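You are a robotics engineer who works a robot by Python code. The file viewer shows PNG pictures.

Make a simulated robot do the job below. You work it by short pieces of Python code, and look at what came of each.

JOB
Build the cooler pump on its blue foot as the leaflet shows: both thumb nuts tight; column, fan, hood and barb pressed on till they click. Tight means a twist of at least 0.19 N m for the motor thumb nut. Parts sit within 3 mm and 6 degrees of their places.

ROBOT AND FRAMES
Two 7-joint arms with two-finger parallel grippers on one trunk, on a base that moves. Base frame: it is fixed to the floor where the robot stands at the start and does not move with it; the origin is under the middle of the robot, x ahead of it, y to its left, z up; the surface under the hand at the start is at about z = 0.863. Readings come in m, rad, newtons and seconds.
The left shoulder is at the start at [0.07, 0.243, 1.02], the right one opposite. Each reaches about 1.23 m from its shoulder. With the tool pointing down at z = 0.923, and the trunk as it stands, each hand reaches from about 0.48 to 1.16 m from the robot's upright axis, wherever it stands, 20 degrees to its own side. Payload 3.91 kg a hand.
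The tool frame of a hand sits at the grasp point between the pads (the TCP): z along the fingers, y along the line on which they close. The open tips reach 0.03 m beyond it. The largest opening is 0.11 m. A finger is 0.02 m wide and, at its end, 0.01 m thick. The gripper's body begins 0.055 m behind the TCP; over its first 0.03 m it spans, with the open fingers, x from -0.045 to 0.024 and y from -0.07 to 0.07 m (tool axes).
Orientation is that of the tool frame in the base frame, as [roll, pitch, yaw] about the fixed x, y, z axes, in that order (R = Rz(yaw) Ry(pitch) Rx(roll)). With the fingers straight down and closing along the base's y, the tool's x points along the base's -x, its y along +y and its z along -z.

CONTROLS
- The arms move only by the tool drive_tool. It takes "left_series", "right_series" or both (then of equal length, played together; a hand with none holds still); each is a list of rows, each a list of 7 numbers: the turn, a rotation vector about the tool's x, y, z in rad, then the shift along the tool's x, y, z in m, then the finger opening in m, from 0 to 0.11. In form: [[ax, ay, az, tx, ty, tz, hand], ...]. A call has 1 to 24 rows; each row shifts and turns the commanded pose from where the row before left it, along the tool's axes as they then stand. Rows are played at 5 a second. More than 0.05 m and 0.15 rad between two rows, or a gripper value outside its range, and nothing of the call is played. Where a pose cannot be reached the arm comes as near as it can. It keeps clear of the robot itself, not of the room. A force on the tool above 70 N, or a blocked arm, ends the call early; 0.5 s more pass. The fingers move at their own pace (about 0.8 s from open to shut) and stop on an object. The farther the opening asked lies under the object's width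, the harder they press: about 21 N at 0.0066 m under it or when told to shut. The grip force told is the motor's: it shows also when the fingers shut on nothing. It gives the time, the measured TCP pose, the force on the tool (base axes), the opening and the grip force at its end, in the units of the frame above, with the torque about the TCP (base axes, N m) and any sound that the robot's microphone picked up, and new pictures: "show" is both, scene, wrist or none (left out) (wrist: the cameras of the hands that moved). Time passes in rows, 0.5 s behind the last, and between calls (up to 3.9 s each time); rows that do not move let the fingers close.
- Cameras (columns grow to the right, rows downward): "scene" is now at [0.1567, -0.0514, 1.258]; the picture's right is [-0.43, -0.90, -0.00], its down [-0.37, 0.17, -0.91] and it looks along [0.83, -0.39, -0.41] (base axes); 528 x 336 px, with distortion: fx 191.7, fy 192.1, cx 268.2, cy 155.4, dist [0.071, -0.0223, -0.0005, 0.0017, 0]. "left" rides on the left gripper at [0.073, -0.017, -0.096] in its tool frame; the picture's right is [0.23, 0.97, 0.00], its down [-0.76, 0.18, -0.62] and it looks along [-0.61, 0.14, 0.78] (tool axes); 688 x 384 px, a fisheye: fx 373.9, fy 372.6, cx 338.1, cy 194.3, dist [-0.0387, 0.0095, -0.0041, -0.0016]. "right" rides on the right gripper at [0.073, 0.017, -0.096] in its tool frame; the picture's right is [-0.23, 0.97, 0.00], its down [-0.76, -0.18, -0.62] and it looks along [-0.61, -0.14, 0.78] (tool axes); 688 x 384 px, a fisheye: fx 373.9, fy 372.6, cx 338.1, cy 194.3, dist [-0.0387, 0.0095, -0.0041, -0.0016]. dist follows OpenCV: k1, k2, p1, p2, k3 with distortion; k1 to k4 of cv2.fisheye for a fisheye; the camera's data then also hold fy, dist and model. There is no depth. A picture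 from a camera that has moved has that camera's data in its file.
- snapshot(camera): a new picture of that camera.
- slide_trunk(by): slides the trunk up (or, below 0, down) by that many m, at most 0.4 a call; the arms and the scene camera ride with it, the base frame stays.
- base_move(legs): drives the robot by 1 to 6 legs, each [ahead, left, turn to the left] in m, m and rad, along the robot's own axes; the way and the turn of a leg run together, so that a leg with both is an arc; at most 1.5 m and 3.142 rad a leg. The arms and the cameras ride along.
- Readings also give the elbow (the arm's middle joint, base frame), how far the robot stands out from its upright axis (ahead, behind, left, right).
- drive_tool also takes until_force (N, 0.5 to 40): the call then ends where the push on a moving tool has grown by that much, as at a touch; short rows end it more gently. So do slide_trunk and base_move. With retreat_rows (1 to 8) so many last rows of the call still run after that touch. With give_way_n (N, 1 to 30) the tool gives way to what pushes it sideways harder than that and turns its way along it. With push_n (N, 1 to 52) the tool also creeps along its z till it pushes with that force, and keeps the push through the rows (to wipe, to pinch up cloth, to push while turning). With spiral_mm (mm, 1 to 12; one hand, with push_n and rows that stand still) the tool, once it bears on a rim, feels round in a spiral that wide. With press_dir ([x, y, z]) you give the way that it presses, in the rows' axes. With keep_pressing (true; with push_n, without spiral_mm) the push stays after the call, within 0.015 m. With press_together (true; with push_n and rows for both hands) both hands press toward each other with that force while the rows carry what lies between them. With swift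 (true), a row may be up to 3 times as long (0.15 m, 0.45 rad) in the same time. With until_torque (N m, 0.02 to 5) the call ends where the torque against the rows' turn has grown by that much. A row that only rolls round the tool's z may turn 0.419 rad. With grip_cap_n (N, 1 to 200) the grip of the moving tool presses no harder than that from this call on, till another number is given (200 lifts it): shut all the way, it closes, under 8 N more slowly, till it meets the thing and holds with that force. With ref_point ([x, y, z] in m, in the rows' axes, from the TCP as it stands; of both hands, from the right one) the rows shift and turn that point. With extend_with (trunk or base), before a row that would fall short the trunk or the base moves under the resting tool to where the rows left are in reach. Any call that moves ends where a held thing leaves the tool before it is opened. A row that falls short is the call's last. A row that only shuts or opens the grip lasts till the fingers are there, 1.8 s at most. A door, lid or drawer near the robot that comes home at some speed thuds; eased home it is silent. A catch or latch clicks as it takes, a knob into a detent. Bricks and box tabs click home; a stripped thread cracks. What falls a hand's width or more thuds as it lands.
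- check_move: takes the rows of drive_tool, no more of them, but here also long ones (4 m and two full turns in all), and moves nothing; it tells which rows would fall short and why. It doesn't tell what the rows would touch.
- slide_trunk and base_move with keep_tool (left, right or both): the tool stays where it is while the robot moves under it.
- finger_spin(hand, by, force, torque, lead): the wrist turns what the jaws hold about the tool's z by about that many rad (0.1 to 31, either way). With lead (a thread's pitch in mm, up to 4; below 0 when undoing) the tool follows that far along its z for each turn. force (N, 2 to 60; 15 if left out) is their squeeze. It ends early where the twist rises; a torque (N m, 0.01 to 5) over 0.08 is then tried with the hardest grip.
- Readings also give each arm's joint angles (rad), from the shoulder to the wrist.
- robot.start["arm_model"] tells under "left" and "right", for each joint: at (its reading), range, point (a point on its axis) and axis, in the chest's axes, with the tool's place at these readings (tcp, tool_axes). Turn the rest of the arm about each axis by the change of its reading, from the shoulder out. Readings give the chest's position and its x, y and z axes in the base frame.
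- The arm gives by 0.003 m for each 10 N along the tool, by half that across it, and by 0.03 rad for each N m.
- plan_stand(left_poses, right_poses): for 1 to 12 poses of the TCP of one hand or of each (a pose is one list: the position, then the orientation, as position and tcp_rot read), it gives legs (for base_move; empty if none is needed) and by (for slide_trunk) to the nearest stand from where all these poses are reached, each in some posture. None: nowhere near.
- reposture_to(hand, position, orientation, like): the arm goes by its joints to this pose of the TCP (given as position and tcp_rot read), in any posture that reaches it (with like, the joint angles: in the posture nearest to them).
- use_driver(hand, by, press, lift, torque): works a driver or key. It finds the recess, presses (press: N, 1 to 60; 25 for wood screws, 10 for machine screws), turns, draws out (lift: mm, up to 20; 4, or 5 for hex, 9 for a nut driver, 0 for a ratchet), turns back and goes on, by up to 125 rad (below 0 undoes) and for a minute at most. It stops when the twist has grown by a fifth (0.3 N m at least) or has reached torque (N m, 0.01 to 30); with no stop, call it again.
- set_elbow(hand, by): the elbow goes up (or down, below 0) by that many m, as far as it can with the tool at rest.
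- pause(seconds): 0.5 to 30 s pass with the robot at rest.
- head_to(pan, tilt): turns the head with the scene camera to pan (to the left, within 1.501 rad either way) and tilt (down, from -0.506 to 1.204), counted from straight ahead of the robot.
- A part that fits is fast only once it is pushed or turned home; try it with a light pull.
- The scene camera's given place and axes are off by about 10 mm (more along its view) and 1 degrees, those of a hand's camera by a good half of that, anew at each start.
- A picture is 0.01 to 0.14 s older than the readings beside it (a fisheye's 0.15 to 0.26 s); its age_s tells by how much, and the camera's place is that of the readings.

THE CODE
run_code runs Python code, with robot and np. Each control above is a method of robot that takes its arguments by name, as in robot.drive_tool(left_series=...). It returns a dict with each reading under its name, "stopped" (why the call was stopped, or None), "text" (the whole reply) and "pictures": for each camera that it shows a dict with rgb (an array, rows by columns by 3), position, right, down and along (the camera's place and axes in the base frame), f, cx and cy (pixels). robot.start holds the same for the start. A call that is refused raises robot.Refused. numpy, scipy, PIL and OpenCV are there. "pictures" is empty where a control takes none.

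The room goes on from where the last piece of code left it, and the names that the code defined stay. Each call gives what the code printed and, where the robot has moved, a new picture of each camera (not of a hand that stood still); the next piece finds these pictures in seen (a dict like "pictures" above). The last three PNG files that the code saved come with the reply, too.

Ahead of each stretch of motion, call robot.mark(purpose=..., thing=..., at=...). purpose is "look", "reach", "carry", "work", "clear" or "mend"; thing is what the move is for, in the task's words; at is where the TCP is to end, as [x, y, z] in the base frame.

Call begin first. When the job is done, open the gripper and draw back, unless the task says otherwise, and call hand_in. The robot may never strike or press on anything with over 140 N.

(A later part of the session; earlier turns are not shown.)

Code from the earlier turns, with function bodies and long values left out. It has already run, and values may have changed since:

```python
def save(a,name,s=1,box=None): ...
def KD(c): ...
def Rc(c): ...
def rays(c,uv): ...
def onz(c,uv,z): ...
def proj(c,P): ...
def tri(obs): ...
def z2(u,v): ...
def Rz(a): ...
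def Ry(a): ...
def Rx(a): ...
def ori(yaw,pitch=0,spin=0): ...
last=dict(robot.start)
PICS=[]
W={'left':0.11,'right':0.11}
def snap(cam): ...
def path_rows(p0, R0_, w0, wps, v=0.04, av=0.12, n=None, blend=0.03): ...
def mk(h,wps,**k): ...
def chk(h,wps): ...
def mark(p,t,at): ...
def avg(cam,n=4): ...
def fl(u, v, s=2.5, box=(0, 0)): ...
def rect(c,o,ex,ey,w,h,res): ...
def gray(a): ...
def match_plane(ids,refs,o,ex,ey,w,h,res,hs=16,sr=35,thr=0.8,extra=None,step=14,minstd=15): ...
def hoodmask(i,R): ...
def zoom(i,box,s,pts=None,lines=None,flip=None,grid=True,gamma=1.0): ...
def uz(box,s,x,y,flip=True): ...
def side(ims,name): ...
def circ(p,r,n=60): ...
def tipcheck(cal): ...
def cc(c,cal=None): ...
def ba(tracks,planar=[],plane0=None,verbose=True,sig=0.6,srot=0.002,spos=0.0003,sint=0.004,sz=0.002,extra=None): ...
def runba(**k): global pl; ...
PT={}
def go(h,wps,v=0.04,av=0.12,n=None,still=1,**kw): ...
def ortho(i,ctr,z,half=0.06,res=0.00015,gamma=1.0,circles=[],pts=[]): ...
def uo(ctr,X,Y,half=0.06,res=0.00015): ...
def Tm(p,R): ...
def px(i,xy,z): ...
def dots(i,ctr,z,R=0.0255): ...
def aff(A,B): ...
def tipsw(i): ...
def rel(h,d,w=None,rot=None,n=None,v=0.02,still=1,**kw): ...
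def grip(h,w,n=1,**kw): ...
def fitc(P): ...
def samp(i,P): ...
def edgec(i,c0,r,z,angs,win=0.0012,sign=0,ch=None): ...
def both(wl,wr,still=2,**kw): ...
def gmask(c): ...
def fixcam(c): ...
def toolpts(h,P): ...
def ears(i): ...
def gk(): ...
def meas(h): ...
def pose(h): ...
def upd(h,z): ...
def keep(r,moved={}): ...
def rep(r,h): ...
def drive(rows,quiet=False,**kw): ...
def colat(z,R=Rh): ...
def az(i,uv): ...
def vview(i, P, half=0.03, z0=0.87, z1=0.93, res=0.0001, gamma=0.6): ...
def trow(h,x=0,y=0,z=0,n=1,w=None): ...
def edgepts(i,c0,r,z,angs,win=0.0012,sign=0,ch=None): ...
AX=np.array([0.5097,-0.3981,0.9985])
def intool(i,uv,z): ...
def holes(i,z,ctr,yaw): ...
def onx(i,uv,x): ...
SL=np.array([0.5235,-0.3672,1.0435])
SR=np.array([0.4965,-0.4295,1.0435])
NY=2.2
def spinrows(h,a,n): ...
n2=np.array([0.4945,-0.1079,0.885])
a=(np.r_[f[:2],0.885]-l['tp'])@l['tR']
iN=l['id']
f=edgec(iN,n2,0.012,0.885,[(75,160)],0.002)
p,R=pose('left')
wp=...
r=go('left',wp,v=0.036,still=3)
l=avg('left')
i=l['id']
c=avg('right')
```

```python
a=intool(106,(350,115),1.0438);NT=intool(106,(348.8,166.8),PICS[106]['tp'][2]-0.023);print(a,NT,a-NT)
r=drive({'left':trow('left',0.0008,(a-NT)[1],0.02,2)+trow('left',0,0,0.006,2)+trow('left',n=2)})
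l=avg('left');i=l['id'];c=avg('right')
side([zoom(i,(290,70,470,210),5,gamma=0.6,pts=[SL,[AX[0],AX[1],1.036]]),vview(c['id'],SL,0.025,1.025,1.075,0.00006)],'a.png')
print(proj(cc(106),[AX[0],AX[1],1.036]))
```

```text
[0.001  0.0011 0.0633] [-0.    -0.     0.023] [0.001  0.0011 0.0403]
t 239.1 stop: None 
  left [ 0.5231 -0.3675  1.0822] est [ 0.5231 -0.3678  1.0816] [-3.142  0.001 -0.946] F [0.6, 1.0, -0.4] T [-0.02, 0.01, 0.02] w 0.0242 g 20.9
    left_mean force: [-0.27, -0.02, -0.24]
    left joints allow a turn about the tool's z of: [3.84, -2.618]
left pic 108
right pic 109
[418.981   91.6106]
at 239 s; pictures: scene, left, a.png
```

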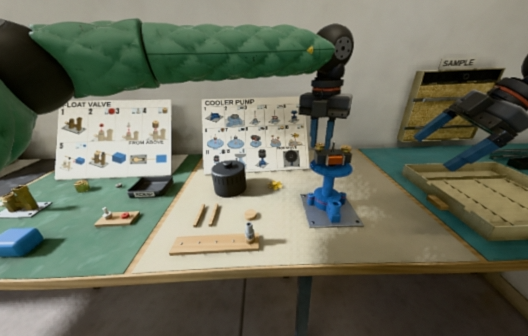

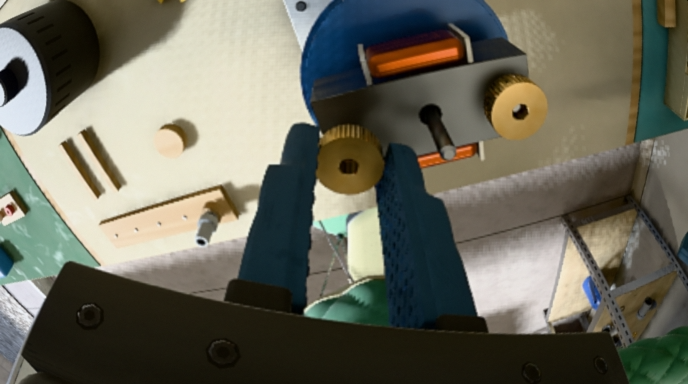

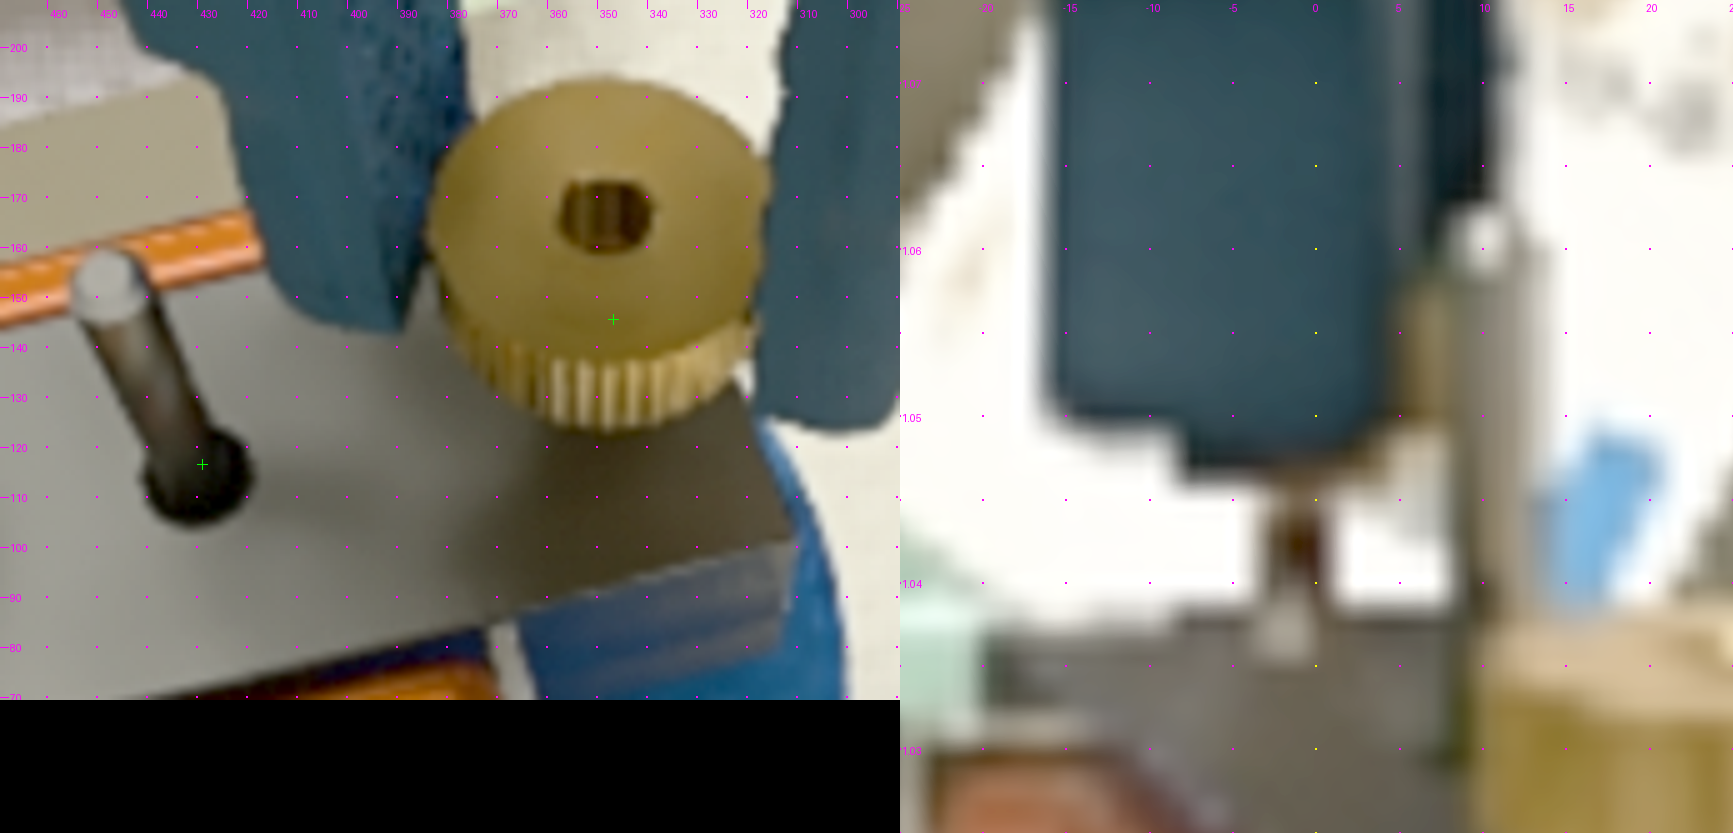

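```python
mark('work','thumb nut',[SL[0],SL[1],1.072])
r=drive({'left':trow('left',0.0006,-0.0004,0,1)+trow('left',n=5)},push_n=4)
c=avg('right');A_=vview(c['id'],SL,0.025,1.025,1.075,0.00007)
side([A_],'a.png')
```

```text
t 240.5 stop: None 
  left [ 0.5235 -0.3668  1.0769] est [ 0.5235 -0.3668  1.0769] [-3.142 -0.001 -0.946] F [-2.1, 0.0, 3.2] T [0.06, -0.01, 0.01] w 0.024 g 20.9
    left_mean force: [-0.54, -0.21, 1.06]
    left joints allow a turn about the tool's z of: [3.84, -2.618]
right pic 110
at 241 s; pictures: scene, left, a.png
```

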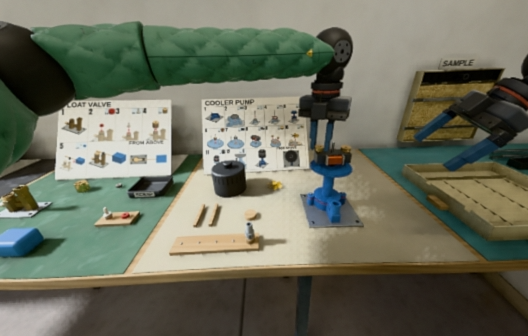

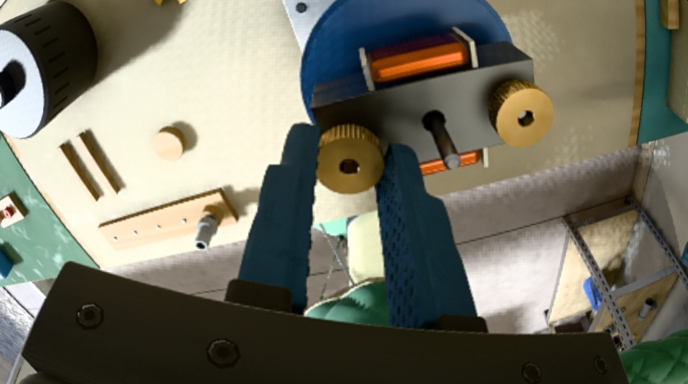

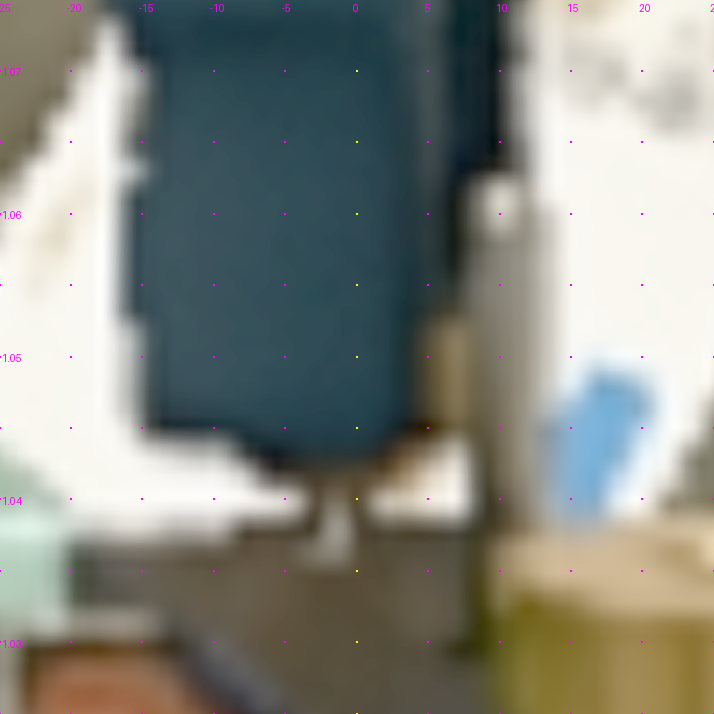

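```python
r=drive({'left':trow('left',n=1)+spinrows('left',3.5,12)+trow('left',n=1)},push_n=5,until_torque=0.2)
if not r['stopped']:
    drive({'left':trow('left',0,0,-0.0005,1)})
    r=robot.finger_spin(hand='left',by=31,force=20,torque=0.27,lead=1.0);keep(r,{'left':None});W['left']=r['left_width'];rep(r,'left')
c=avg('right');l=avg('left')
side([vview(c['id'],SL,0.025,1.025,1.075,0.00007),zoom(l['id'],(280,110,420,220),6,gamma=0.7)],'a.png')
```

```text
t 243.7 stop: None 
  left [ 0.5243 -0.3665  1.0767] est [ 0.5243 -0.3665  1.0767] [-3.142 -0.004  1.842] F [0.2, 4.1, 5.4] T [0.07, 0.02, 0.02] w 0.024 g 20.7
    left joints allow a turn about the tool's z of: [0.349, -6.109]
t 244.1 stop: None 
  left [ 0.5243 -0.3666  1.0767] est [ 0.5243 -0.3666  1.0769] [-3.142 -0.006  1.842] F [0.4, 3.2, 4.1] T [0.05, 0.01, -0.03] w 0.024 g 20.7
    left joints allow a turn about the tool's z of: [0.349, -6.109]
t 309.1 stop: the twist at the wrist rose to the torque asked for 
  left [ 0.5235 -0.3662  1.0732] est [ 0.5235 -0.3662  1.0732] [-3.139 -0.007 -1.723] F [-0.9, -0.6, 0.6] T [-0.04, 0.02, 0.01] w 0.0378 g 0.1
    left_mean force: [1.05, -0.19, -0.14]
    fingers rolled: 22.235
    strokes: 11
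right pic 111
left pic 112
at 309 s; pictures: scene, left, a.png
```

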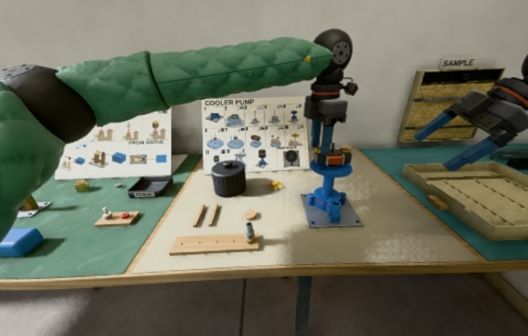

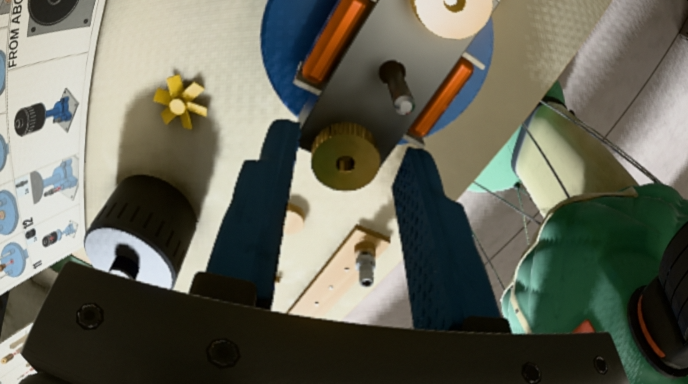

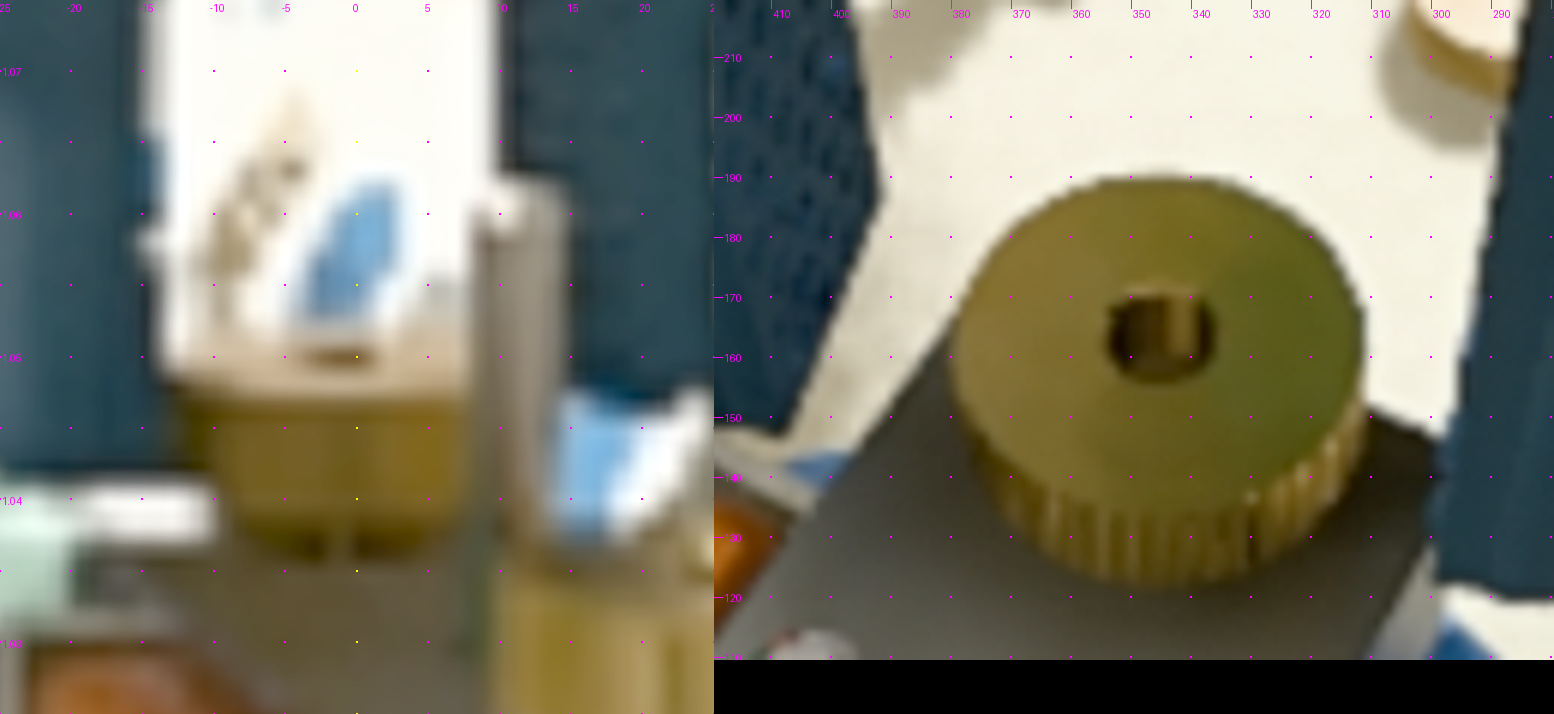

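```python
fn=PT['fan']
def zc(i,P,h,s,**k):
    u,v=np.round(proj(cc(i),P)).astype(int);return zoom(i,(u-h,v-h,u+h,v+h),s,**k)
side([zc(i,fn-[0,0,0.005],42,5.5) for i in (10,14,17,16)],'a.png')
side([ortho(i,fn,0.868,0.03,0.00013) for i in (13,19,24,70)],'b.png')
print(tri([(cc(10),fl(860,219)),(cc(13),(600,136)),(cc(17),(495,155))]))
save(PICS[3]['rgb'][::-1,::-1],'c.png',9,(520,220,610,335))
```

```text
(array([ 0.6595, -0.3061,  0.878 ]), [array([-8. ,  2.3]), array([-2. , -0.3]), array([ 7.9, -3.1])])
at 309 s; pictures: a.png, b.png, c.png
```

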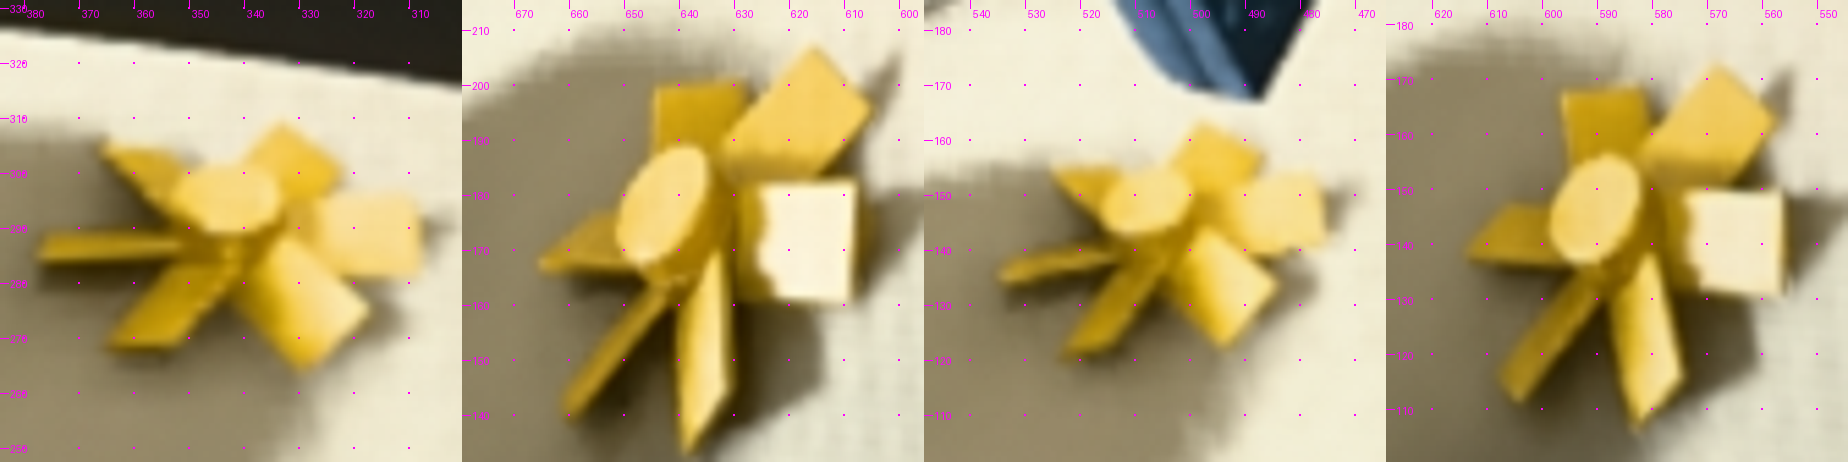

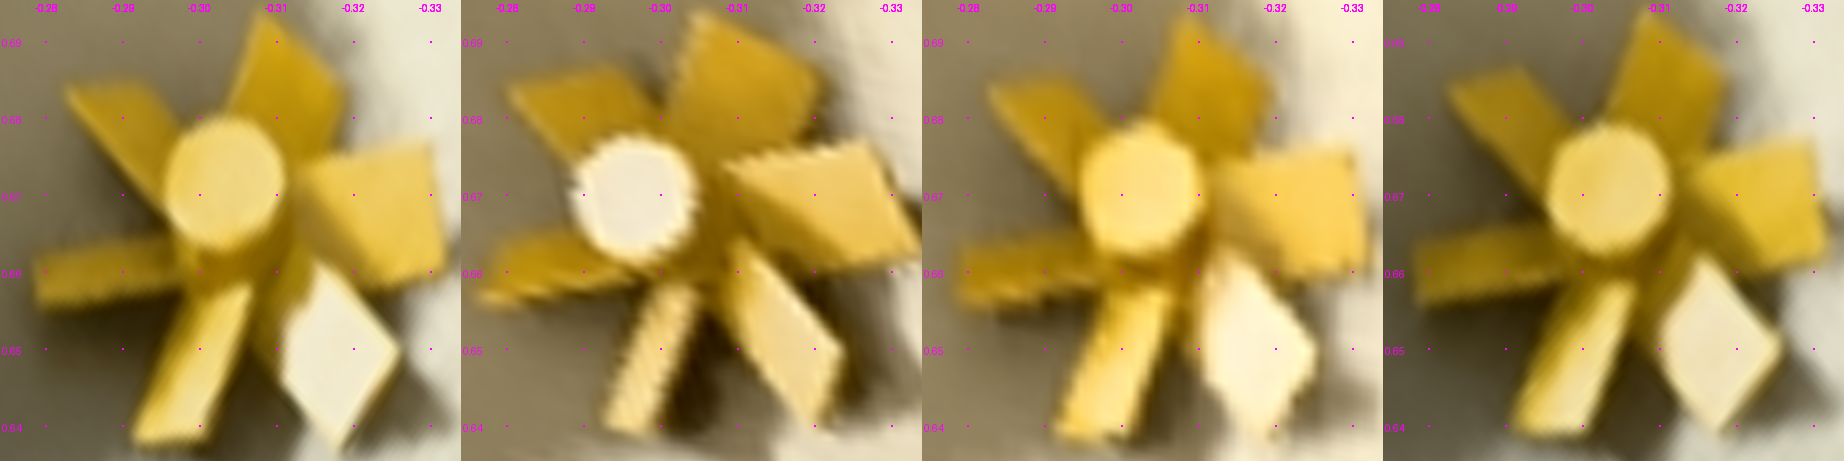

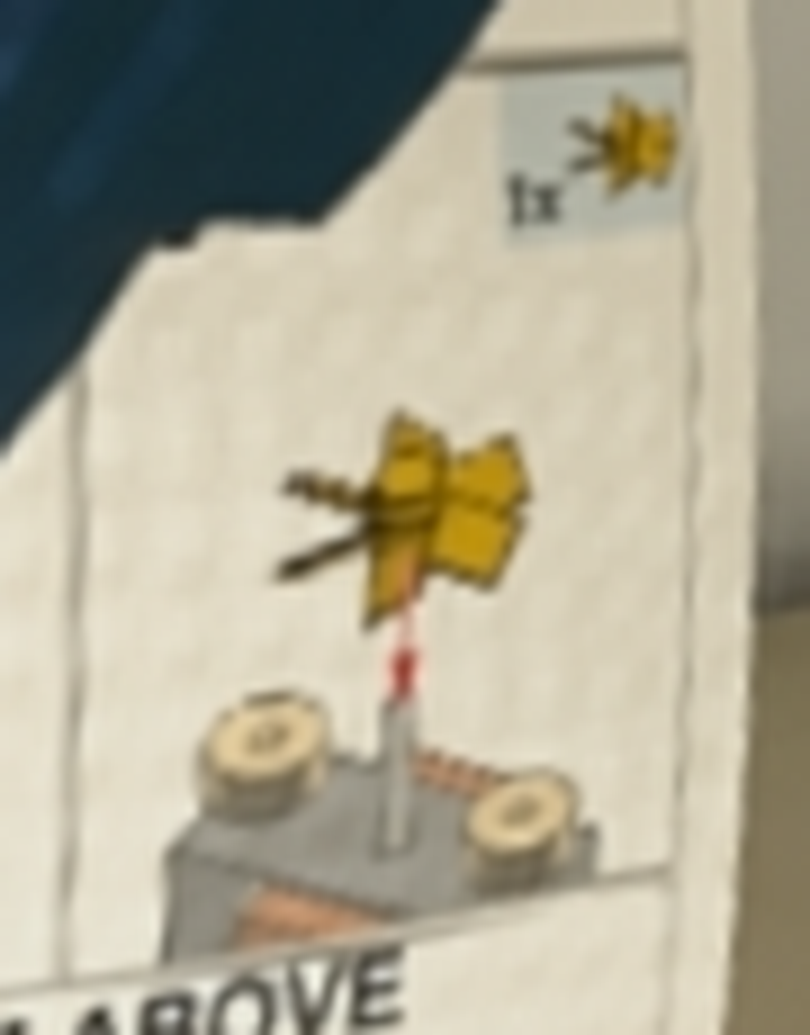

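```python
p,R=pose('left')
mark('reach','fan',[fn[0],fn[1],0.894])
wp=[(p+[0,0,0.035],),(p+[0.025,0.012,0.047],ori(1.55),0.045),([fn[0]-0.015,fn[1]-0.007,1.05],ori(2.1),0.07),([fn[0],fn[1],0.98],ori(2.19)),([fn[0],fn[1],0.915],)]
chk('left',wp)
r=go('left',wp,v=0.036,still=3);print(last['left_elbow'])
l=avg('left');i=l['id'];c=avg('right');iO2=c['id']
side([ortho(i,fn,0.868,0.04,0.0001,gamma=0.8),vview(c['id'],AX,0.05,1.0,1.09,0.00012)],'a.png')
```

```text
every row is in reach
t 312.1 stop: None 
  left [ 0.6648 -0.3041  0.9169] est [ 0.665  -0.3041  0.9164] [-3.135 -0.004 -0.954] F [-0.2, 0.2, -0.2] T [0.02, -0.02, -0.04] w 0.0709 g 0.0
    left_mean force: [0.14, -0.06, -0.05]
    left joints allow a turn about the tool's z of: [3.491, -2.793]
[0.602, 0.1976, 1.127]
left pic 113
right pic 114
at 312 s; pictures: scene, left, a.png
```

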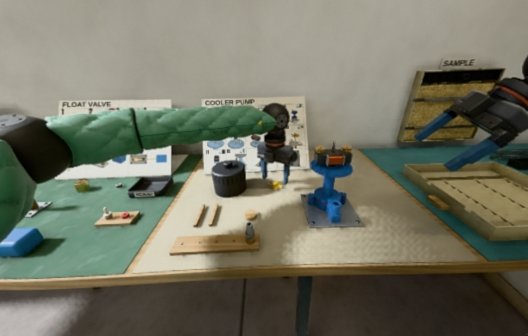

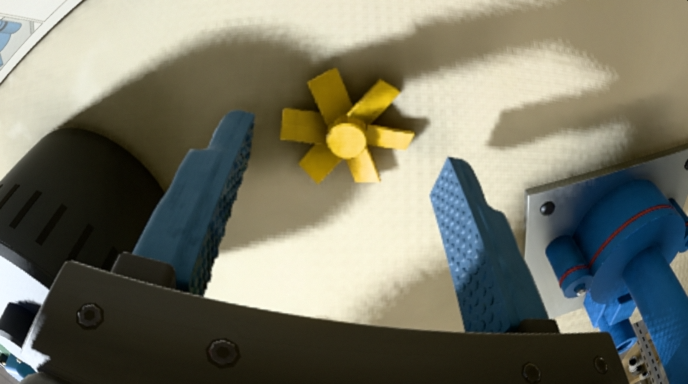

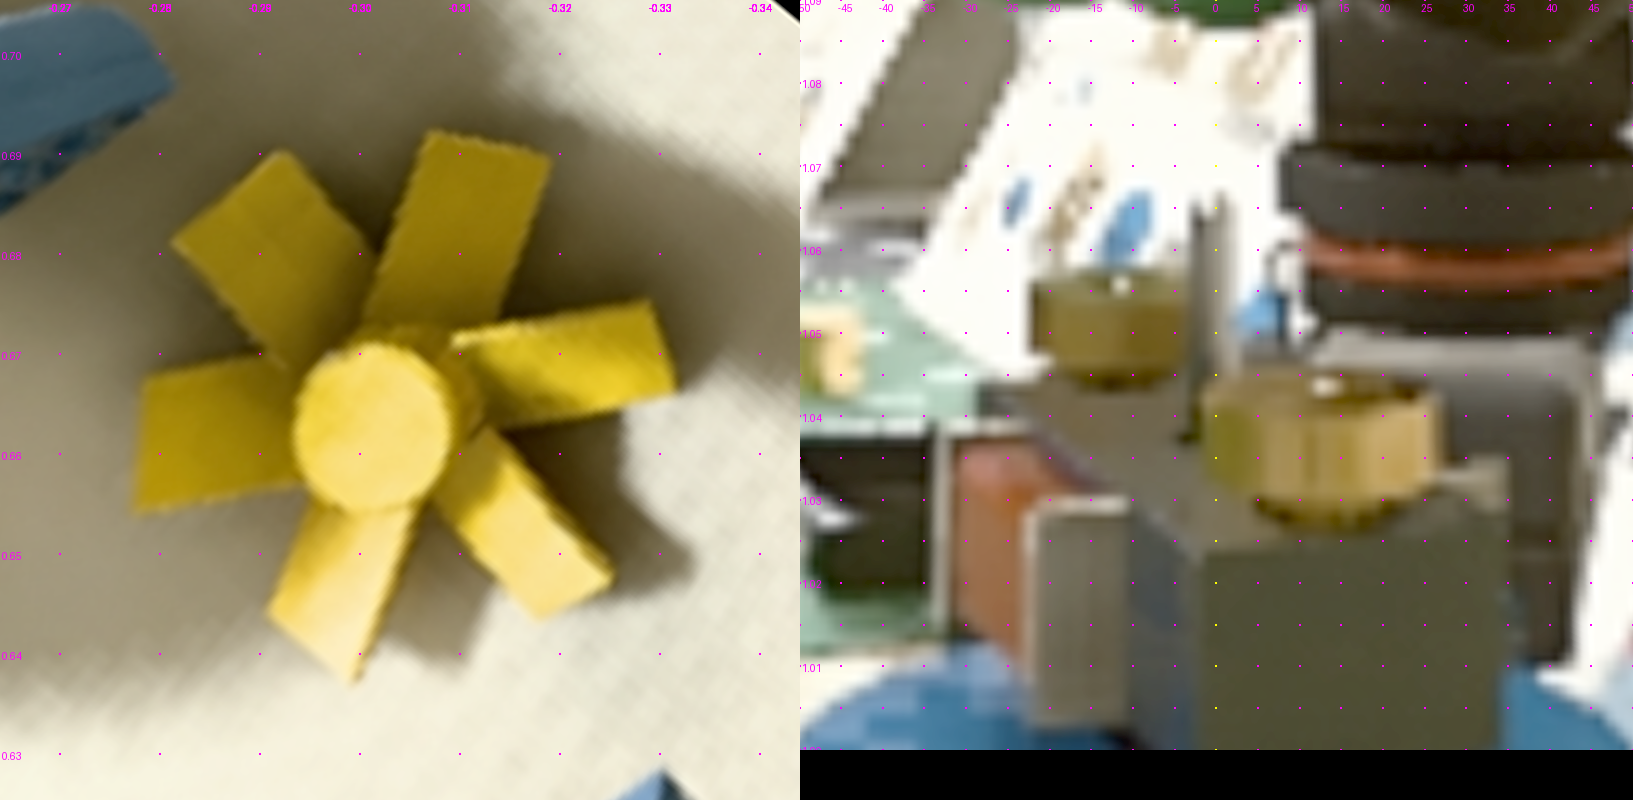

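```python
rows=mk('left',[([0.6659,-0.3041,0.8945],ori(2.281),0.064)],n=3)+trow('left',w=0.064)+trow('left',n=2,w=0.04)
r=drive({'left':rows})
l=avg('left');iF=l['id']
f=edgec(iF,fn,0.0078,0.8755,[(50,220)],0.002);FT=(np.r_[f[:2],0.8755]-l['tp'])@l['tR'];print(FT)
zoom(iF,(250,80,450,230),6,gamma=0.8,lines=[circ([*f[:2],0.8755],f[2],24)]).save('a.png')
```

```text
t 313.9 stop: None 
  left [ 0.6653 -0.3053  0.894 ] est [ 0.6656 -0.3047  0.8942] [ 3.137 -0.001 -0.859] F [-0.3, 0.2, 2.0] T [0.01, -0.04, 0.0] w 0.0532 g 21.2
    left_mean force: [0.25, -0.01, 0.67]
    left joints allow a turn about the tool's z of: [3.665, -2.618]
left pic 115
circle [ 0.665  -0.3037  0.0074] n 47 of 57 sd 0.18
[-0.0013 -0.      0.019 ]
at 314 s; pictures: scene, left, a.png
```

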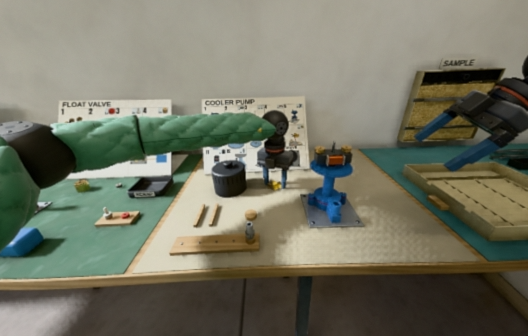

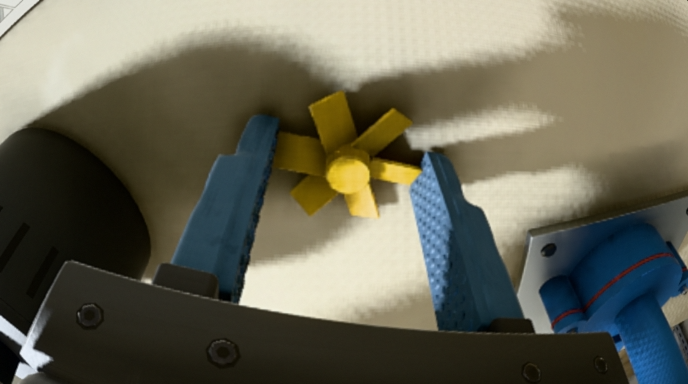

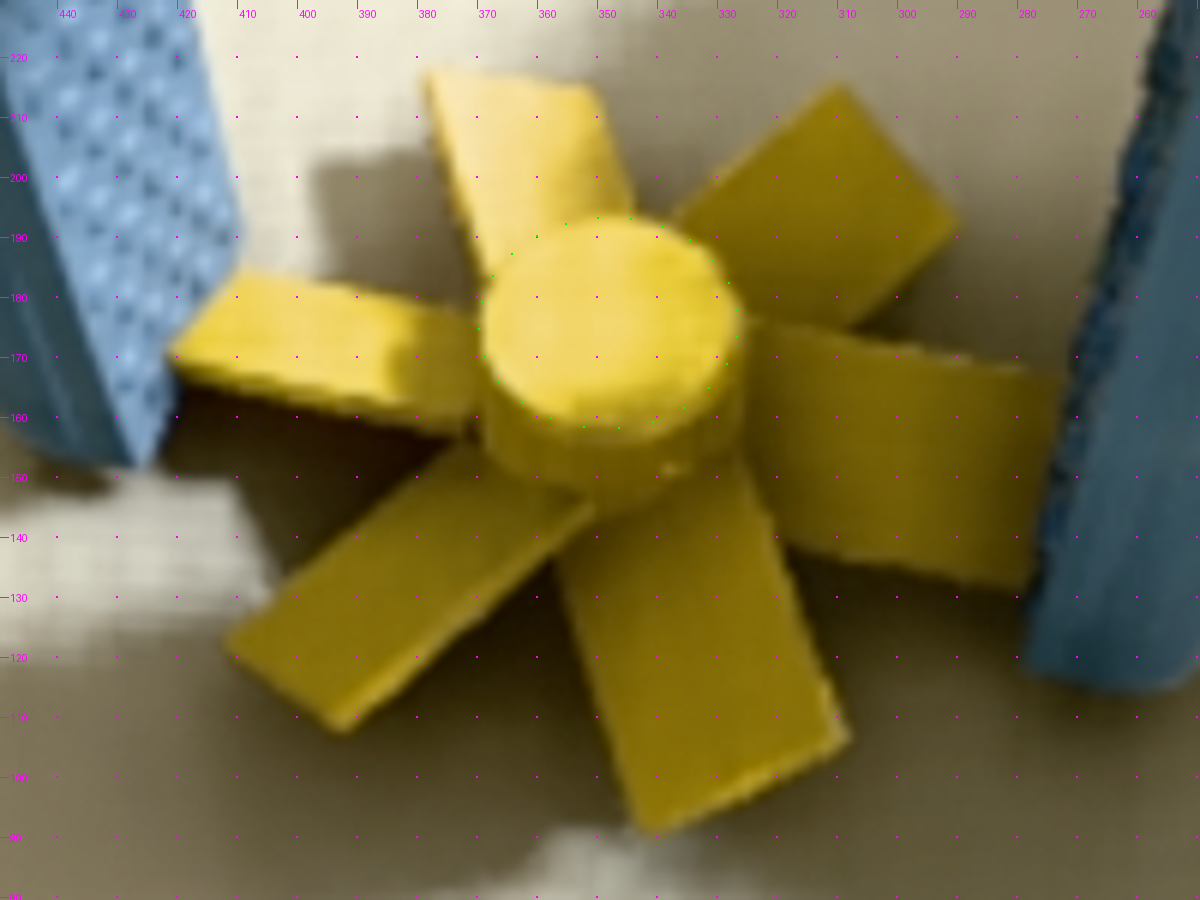

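```python
p,R=pose('left');t=np.array([0.5097,-0.3978,0])-R@[-0.0007,0,0]
mark('carry','fan',[t[0],t[1],1.087])
wp=[(p+[0,0,0.03],),(p+[-0.03,-0.018,0.17],),([t[0]+0.06,t[1]+0.036,1.13],),([t[0]+0.004,t[1]+0.002,1.135],),([t[0],t[1],1.12],)]
r=go('left',wp,v=0.034,still=3)
l=avg('left');i=l['id'];c=avg('right')
side([zoom(i,(270,70,430,210),5.5,gamma=0.6,pts=[[AX[0],AX[1],1.0655]]),vview(c['id'],AX,0.04,1.035,1.115,0.0001)],'a.png')
```

```text
t 317.1 stop: None 
  left [ 0.5098 -0.3991  1.1199] est [ 0.5099 -0.3989  1.1199] [ 3.137  0.001 -0.859] F [-0.7, 0.7, 0.0] T [-0.01, 0.02, -0.01] w 0.0532 g 21.1
    left_mean force: [-0.36, -0.41, -0.14]
    left joints allow a turn about the tool's z of: [3.84, -2.443]
left pic 116
right pic 117
at 317 s; pictures: scene, left, a.png
```

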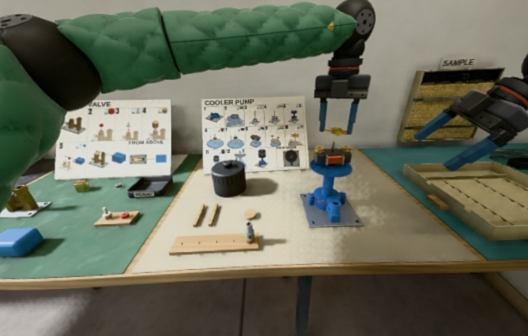

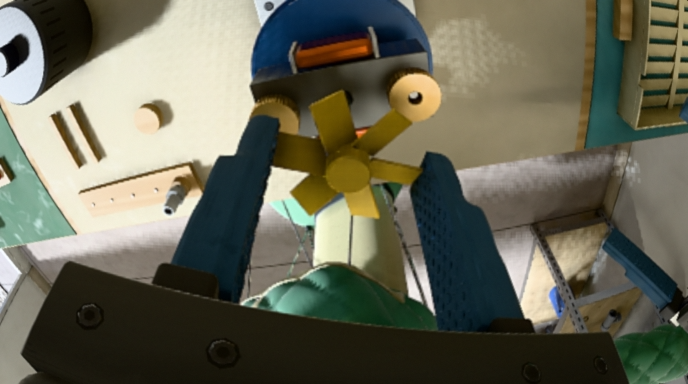

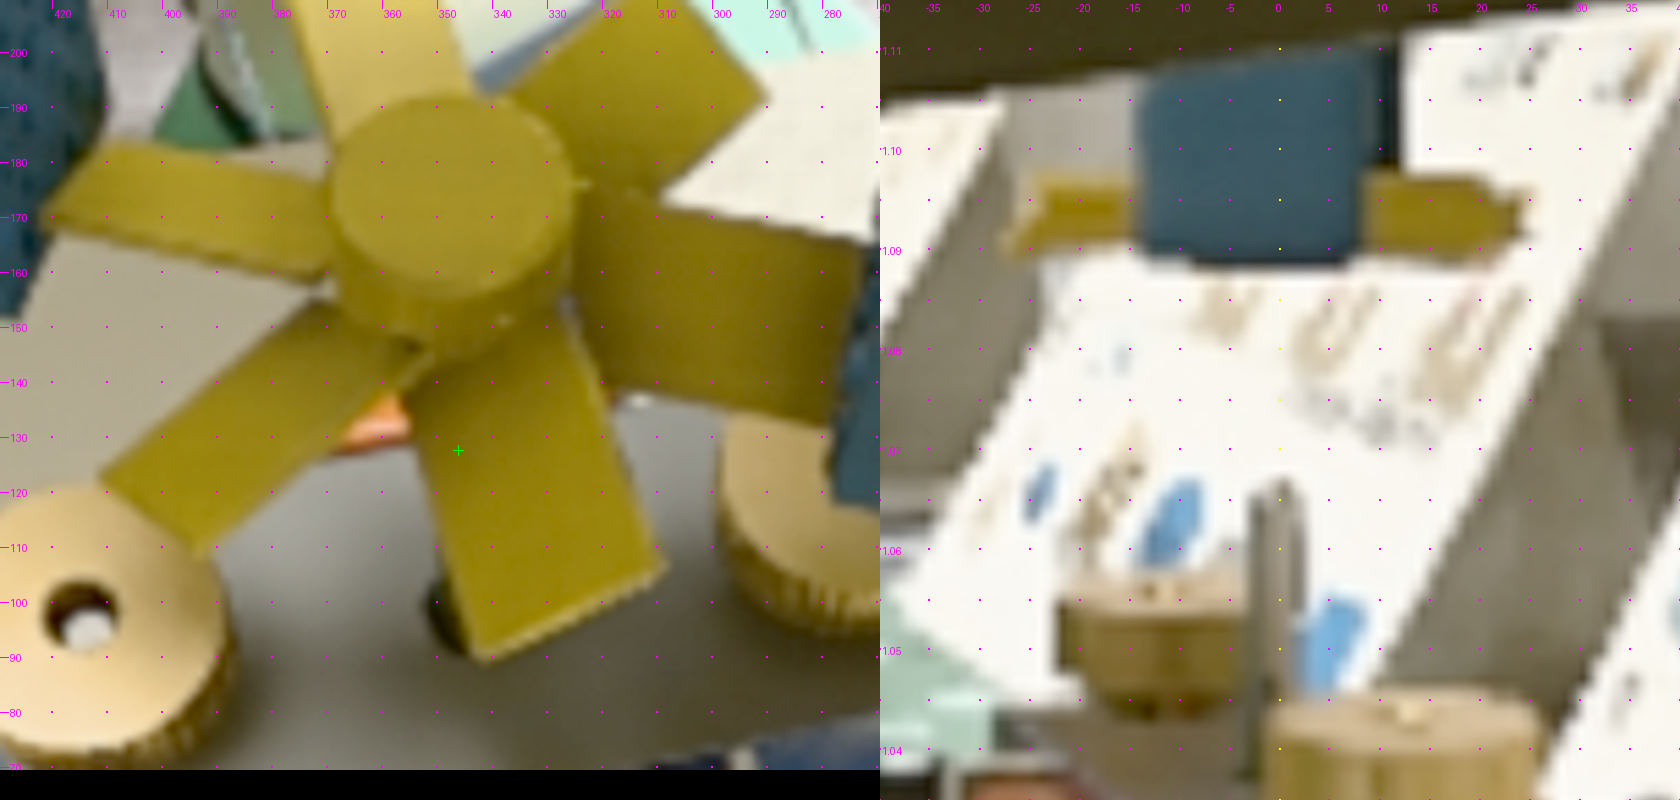

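```python
zoom(112,(370,60,430,125),8,gamma=0.7,pts=[onz(cc(112),(404.5,107),1.0655)]).save('b.png')
dS=onz(cc(112),(404.5,107),1.0655)-onz(cc(112),(345,163.5),1.049)+(SL-SR)*[1,1,0];print(dS)
def shaft_tool(i,uv): return (onz(cc(i),uv,1.049)+dS-PICS[i]['tp'])@PICS[i]['tR']
a=shaft_tool(116,(414.7,98));print(a)
r=drive({'left':trow('left',0.0007,a[1],0.015,2)+trow('left',0,0,0.0055,2)+trow('left',n=2)})
l=avg('left');i=l['id'];c=avg('right');s=avg('scene',8)
side([zoom(i,(290,80,470,210),4.5,gamma=0.6),vview(c['id'],AX,0.03,1.045,1.09,0.00007)],'a.png')
```

```text
[0.0136 0.0314 0.0165]
[-0.0013 -0.0021  0.0547]
t 318.4 stop: None 
  left [ 0.5104 -0.398   1.0999] est [ 0.5116 -0.3982  1.0998] [ 3.137 -0.001 -0.859] F [-1.2, 0.4, -0.2] T [0.01, 0.04, 0.02] w 0.0532 g 21.6
    left_mean force: [-0.19, 0.13, 0.12]
    left joints allow a turn about the tool's z of: [3.84, -2.443]
left pic 118
right pic 119
scene pic 120
at 318 s; pictures: scene, left, b.png, a.png
```

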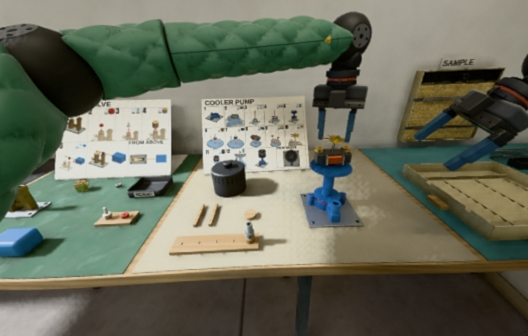

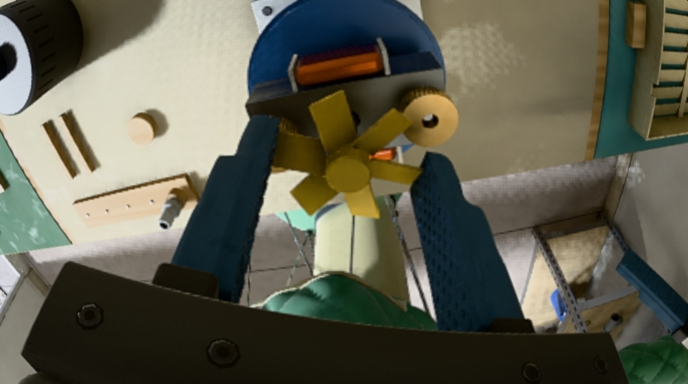

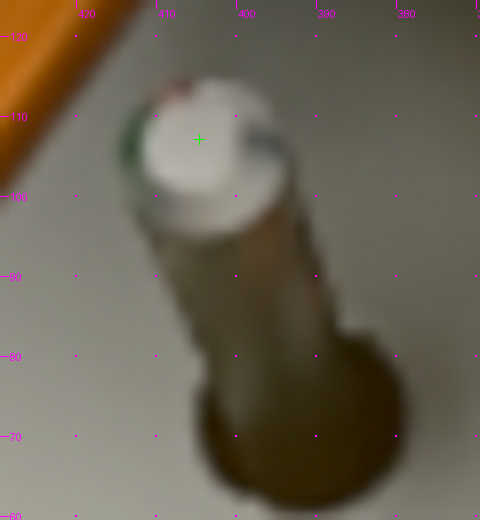

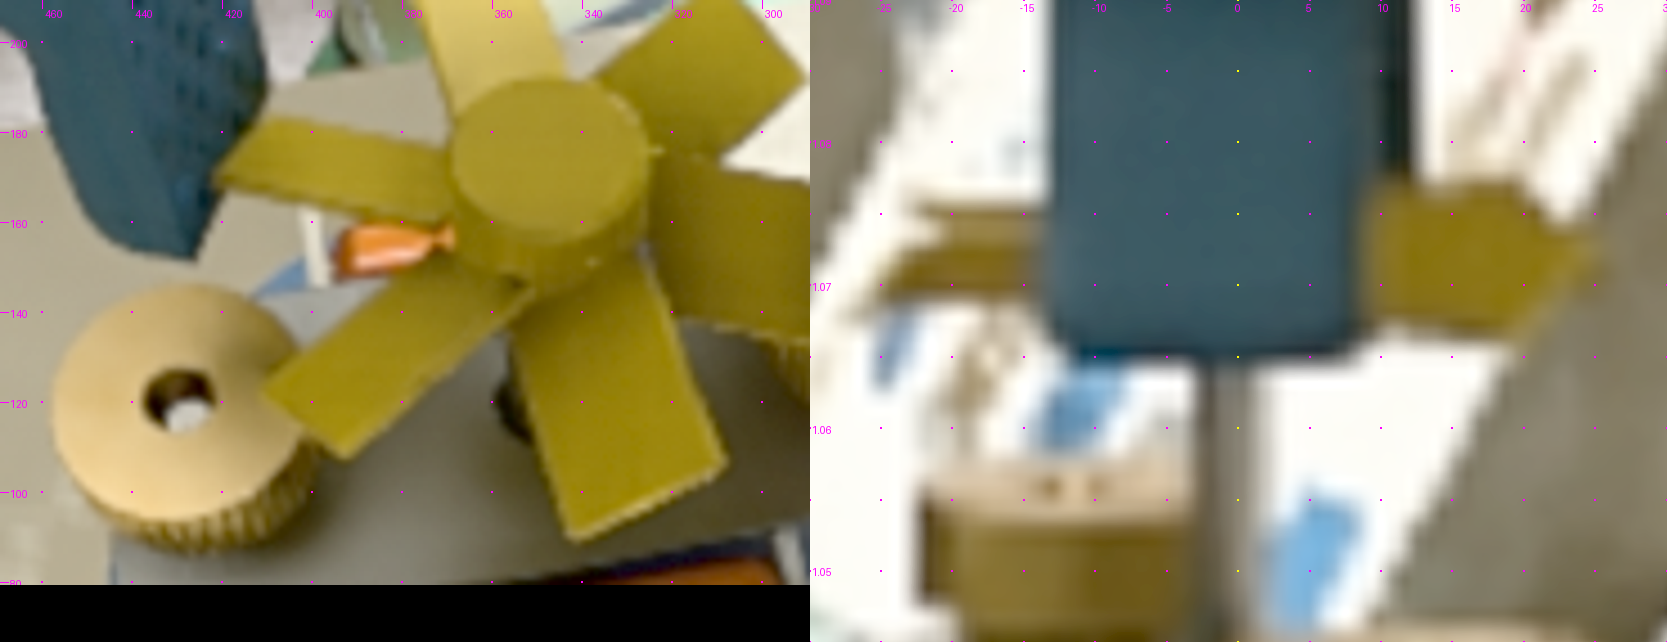

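```python
a=shaft_tool(118,(429.5,120.8));print(a)
assert abs(a[1])<0.0015
mark('work','fan',[t[0],t[1],1.087])
r=drive({'left':trow('left',0.0002,a[1],0,1)+trow('left',0,0,0.017,11)},until_force=12)
l=avg('left');i=l['id'];c=avg('right')
side([zoom(i,(290,80,470,210),4.5,gamma=0.6),vview(c['id'],AX,0.03,1.04,1.085,0.00007)],'a.png')
```

```text
[-0.0019  0.0009  0.0339]
t 321.1 stop: stopped in row 11 (left hand): the force on the tool changed by as much as was asked; the commanded pose now lies on the row's line, as far along as the tool got 
  left [ 0.5116 -0.3994  1.0905] est [ 0.5116 -0.3994  1.0905] [ 3.127  0.003 -0.859] F [-0.9, -0.6, 3.3] T [-0.09, 0.08, 0.0] w 0.0532 g 21.0
    left joints allow a turn about the tool's z of: [3.84, -2.443]
    heard: snap
left pic 121
right pic 122
at 321 s; pictures: scene, left, a.png
```

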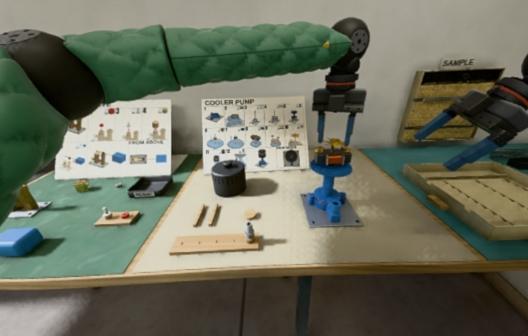

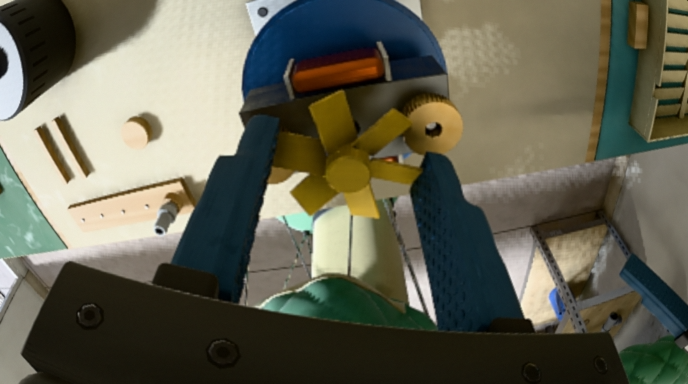

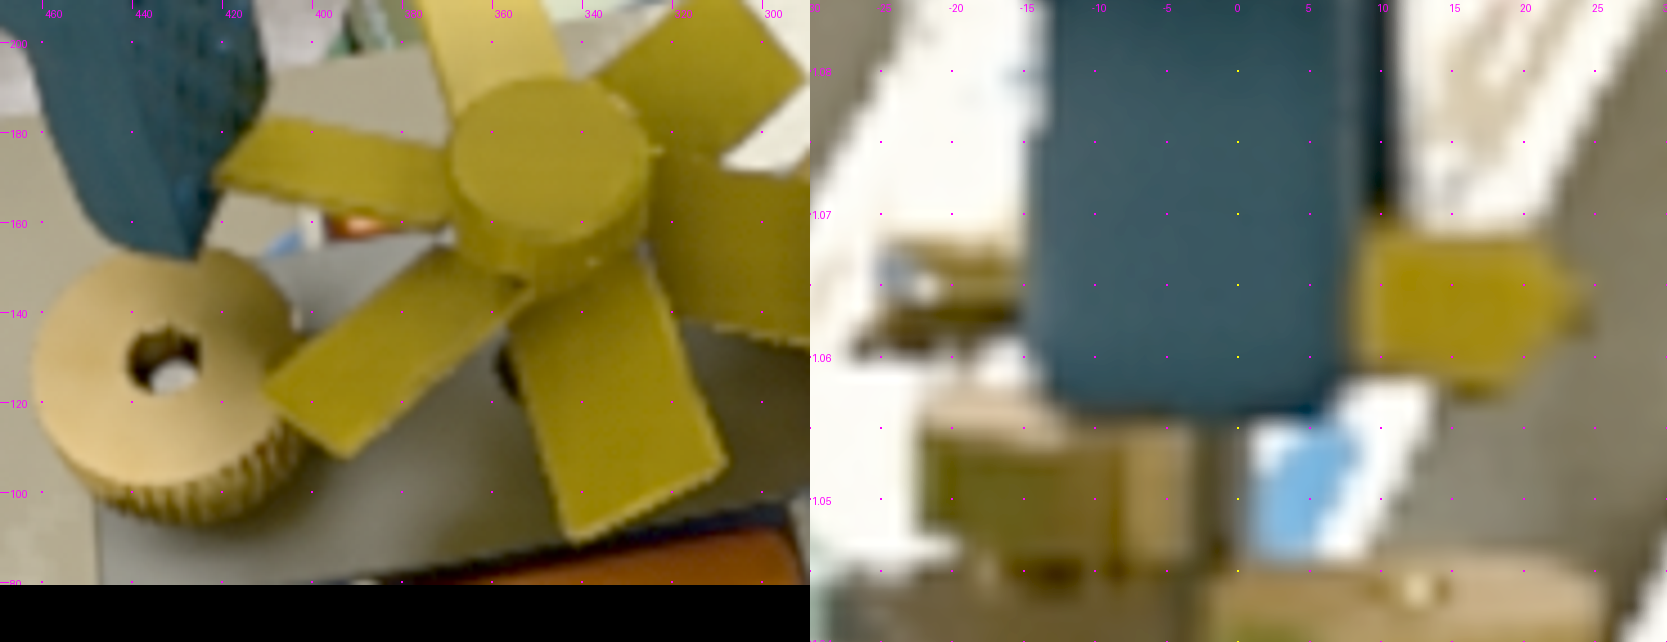

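```python
mark('clear','fan',[t[0],t[1],1.12])
grip('left',0.064,1)
p,R=pose('left');kb=PT['knob']
mark('reach','hood',[kb[0],kb[1],0.974])
wp=[(p+[0,0,0.025],),(p+[0.03,0.033,0.036],),([kb[0]-0.015,kb[1]-0.016,1.06],ori(2.28),0.045),([kb[0],kb[1],1.03],),([kb[0],kb[1],0.997],)]
chk('left',wp)
r=go('left',wp,v=0.036,still=3);print(last['left_elbow'])
l=avg('left');i=l['id'];c=avg('right');iO2=c['id']
side([ortho(i,kb,kb[2],0.075,0.00018,gamma=0.6),vview(c['id'],AX,0.065,0.97,1.09,0.00015)],'a.png')
```

```text
t 321.9 stop: None 
  left [ 0.5114 -0.3969  1.0907] est [ 0.5118 -0.3983  1.0905] [ 3.136  0.008 -0.857] F [0.0, -0.3, -0.7] T [-0.02, -0.05, -0.02] w 0.0639 g 0.0
    left_mean force: [-0.26, -0.21, 0.83]
    left joints allow a turn about the tool's z of: [3.84, -2.443]
every row is in reach
t 325.2 stop: None 
  left [ 0.7275 -0.1577  0.9957] est [ 0.7275 -0.1585  0.9961] [-3.138 -0.005 -0.861] F [-0.8, 0.0, -0.6] T [0.01, 0.03, -0.01] w 0.0451 g 0.0
    left_mean force: [-0.18, 0.11, -0.17]
    left joints allow a turn about the tool's z of: [3.491, -3.142]
[0.5892, 0.3287, 1.15]
left pic 123
right pic 124
at 325 s; pictures: scene, left, a.png
```

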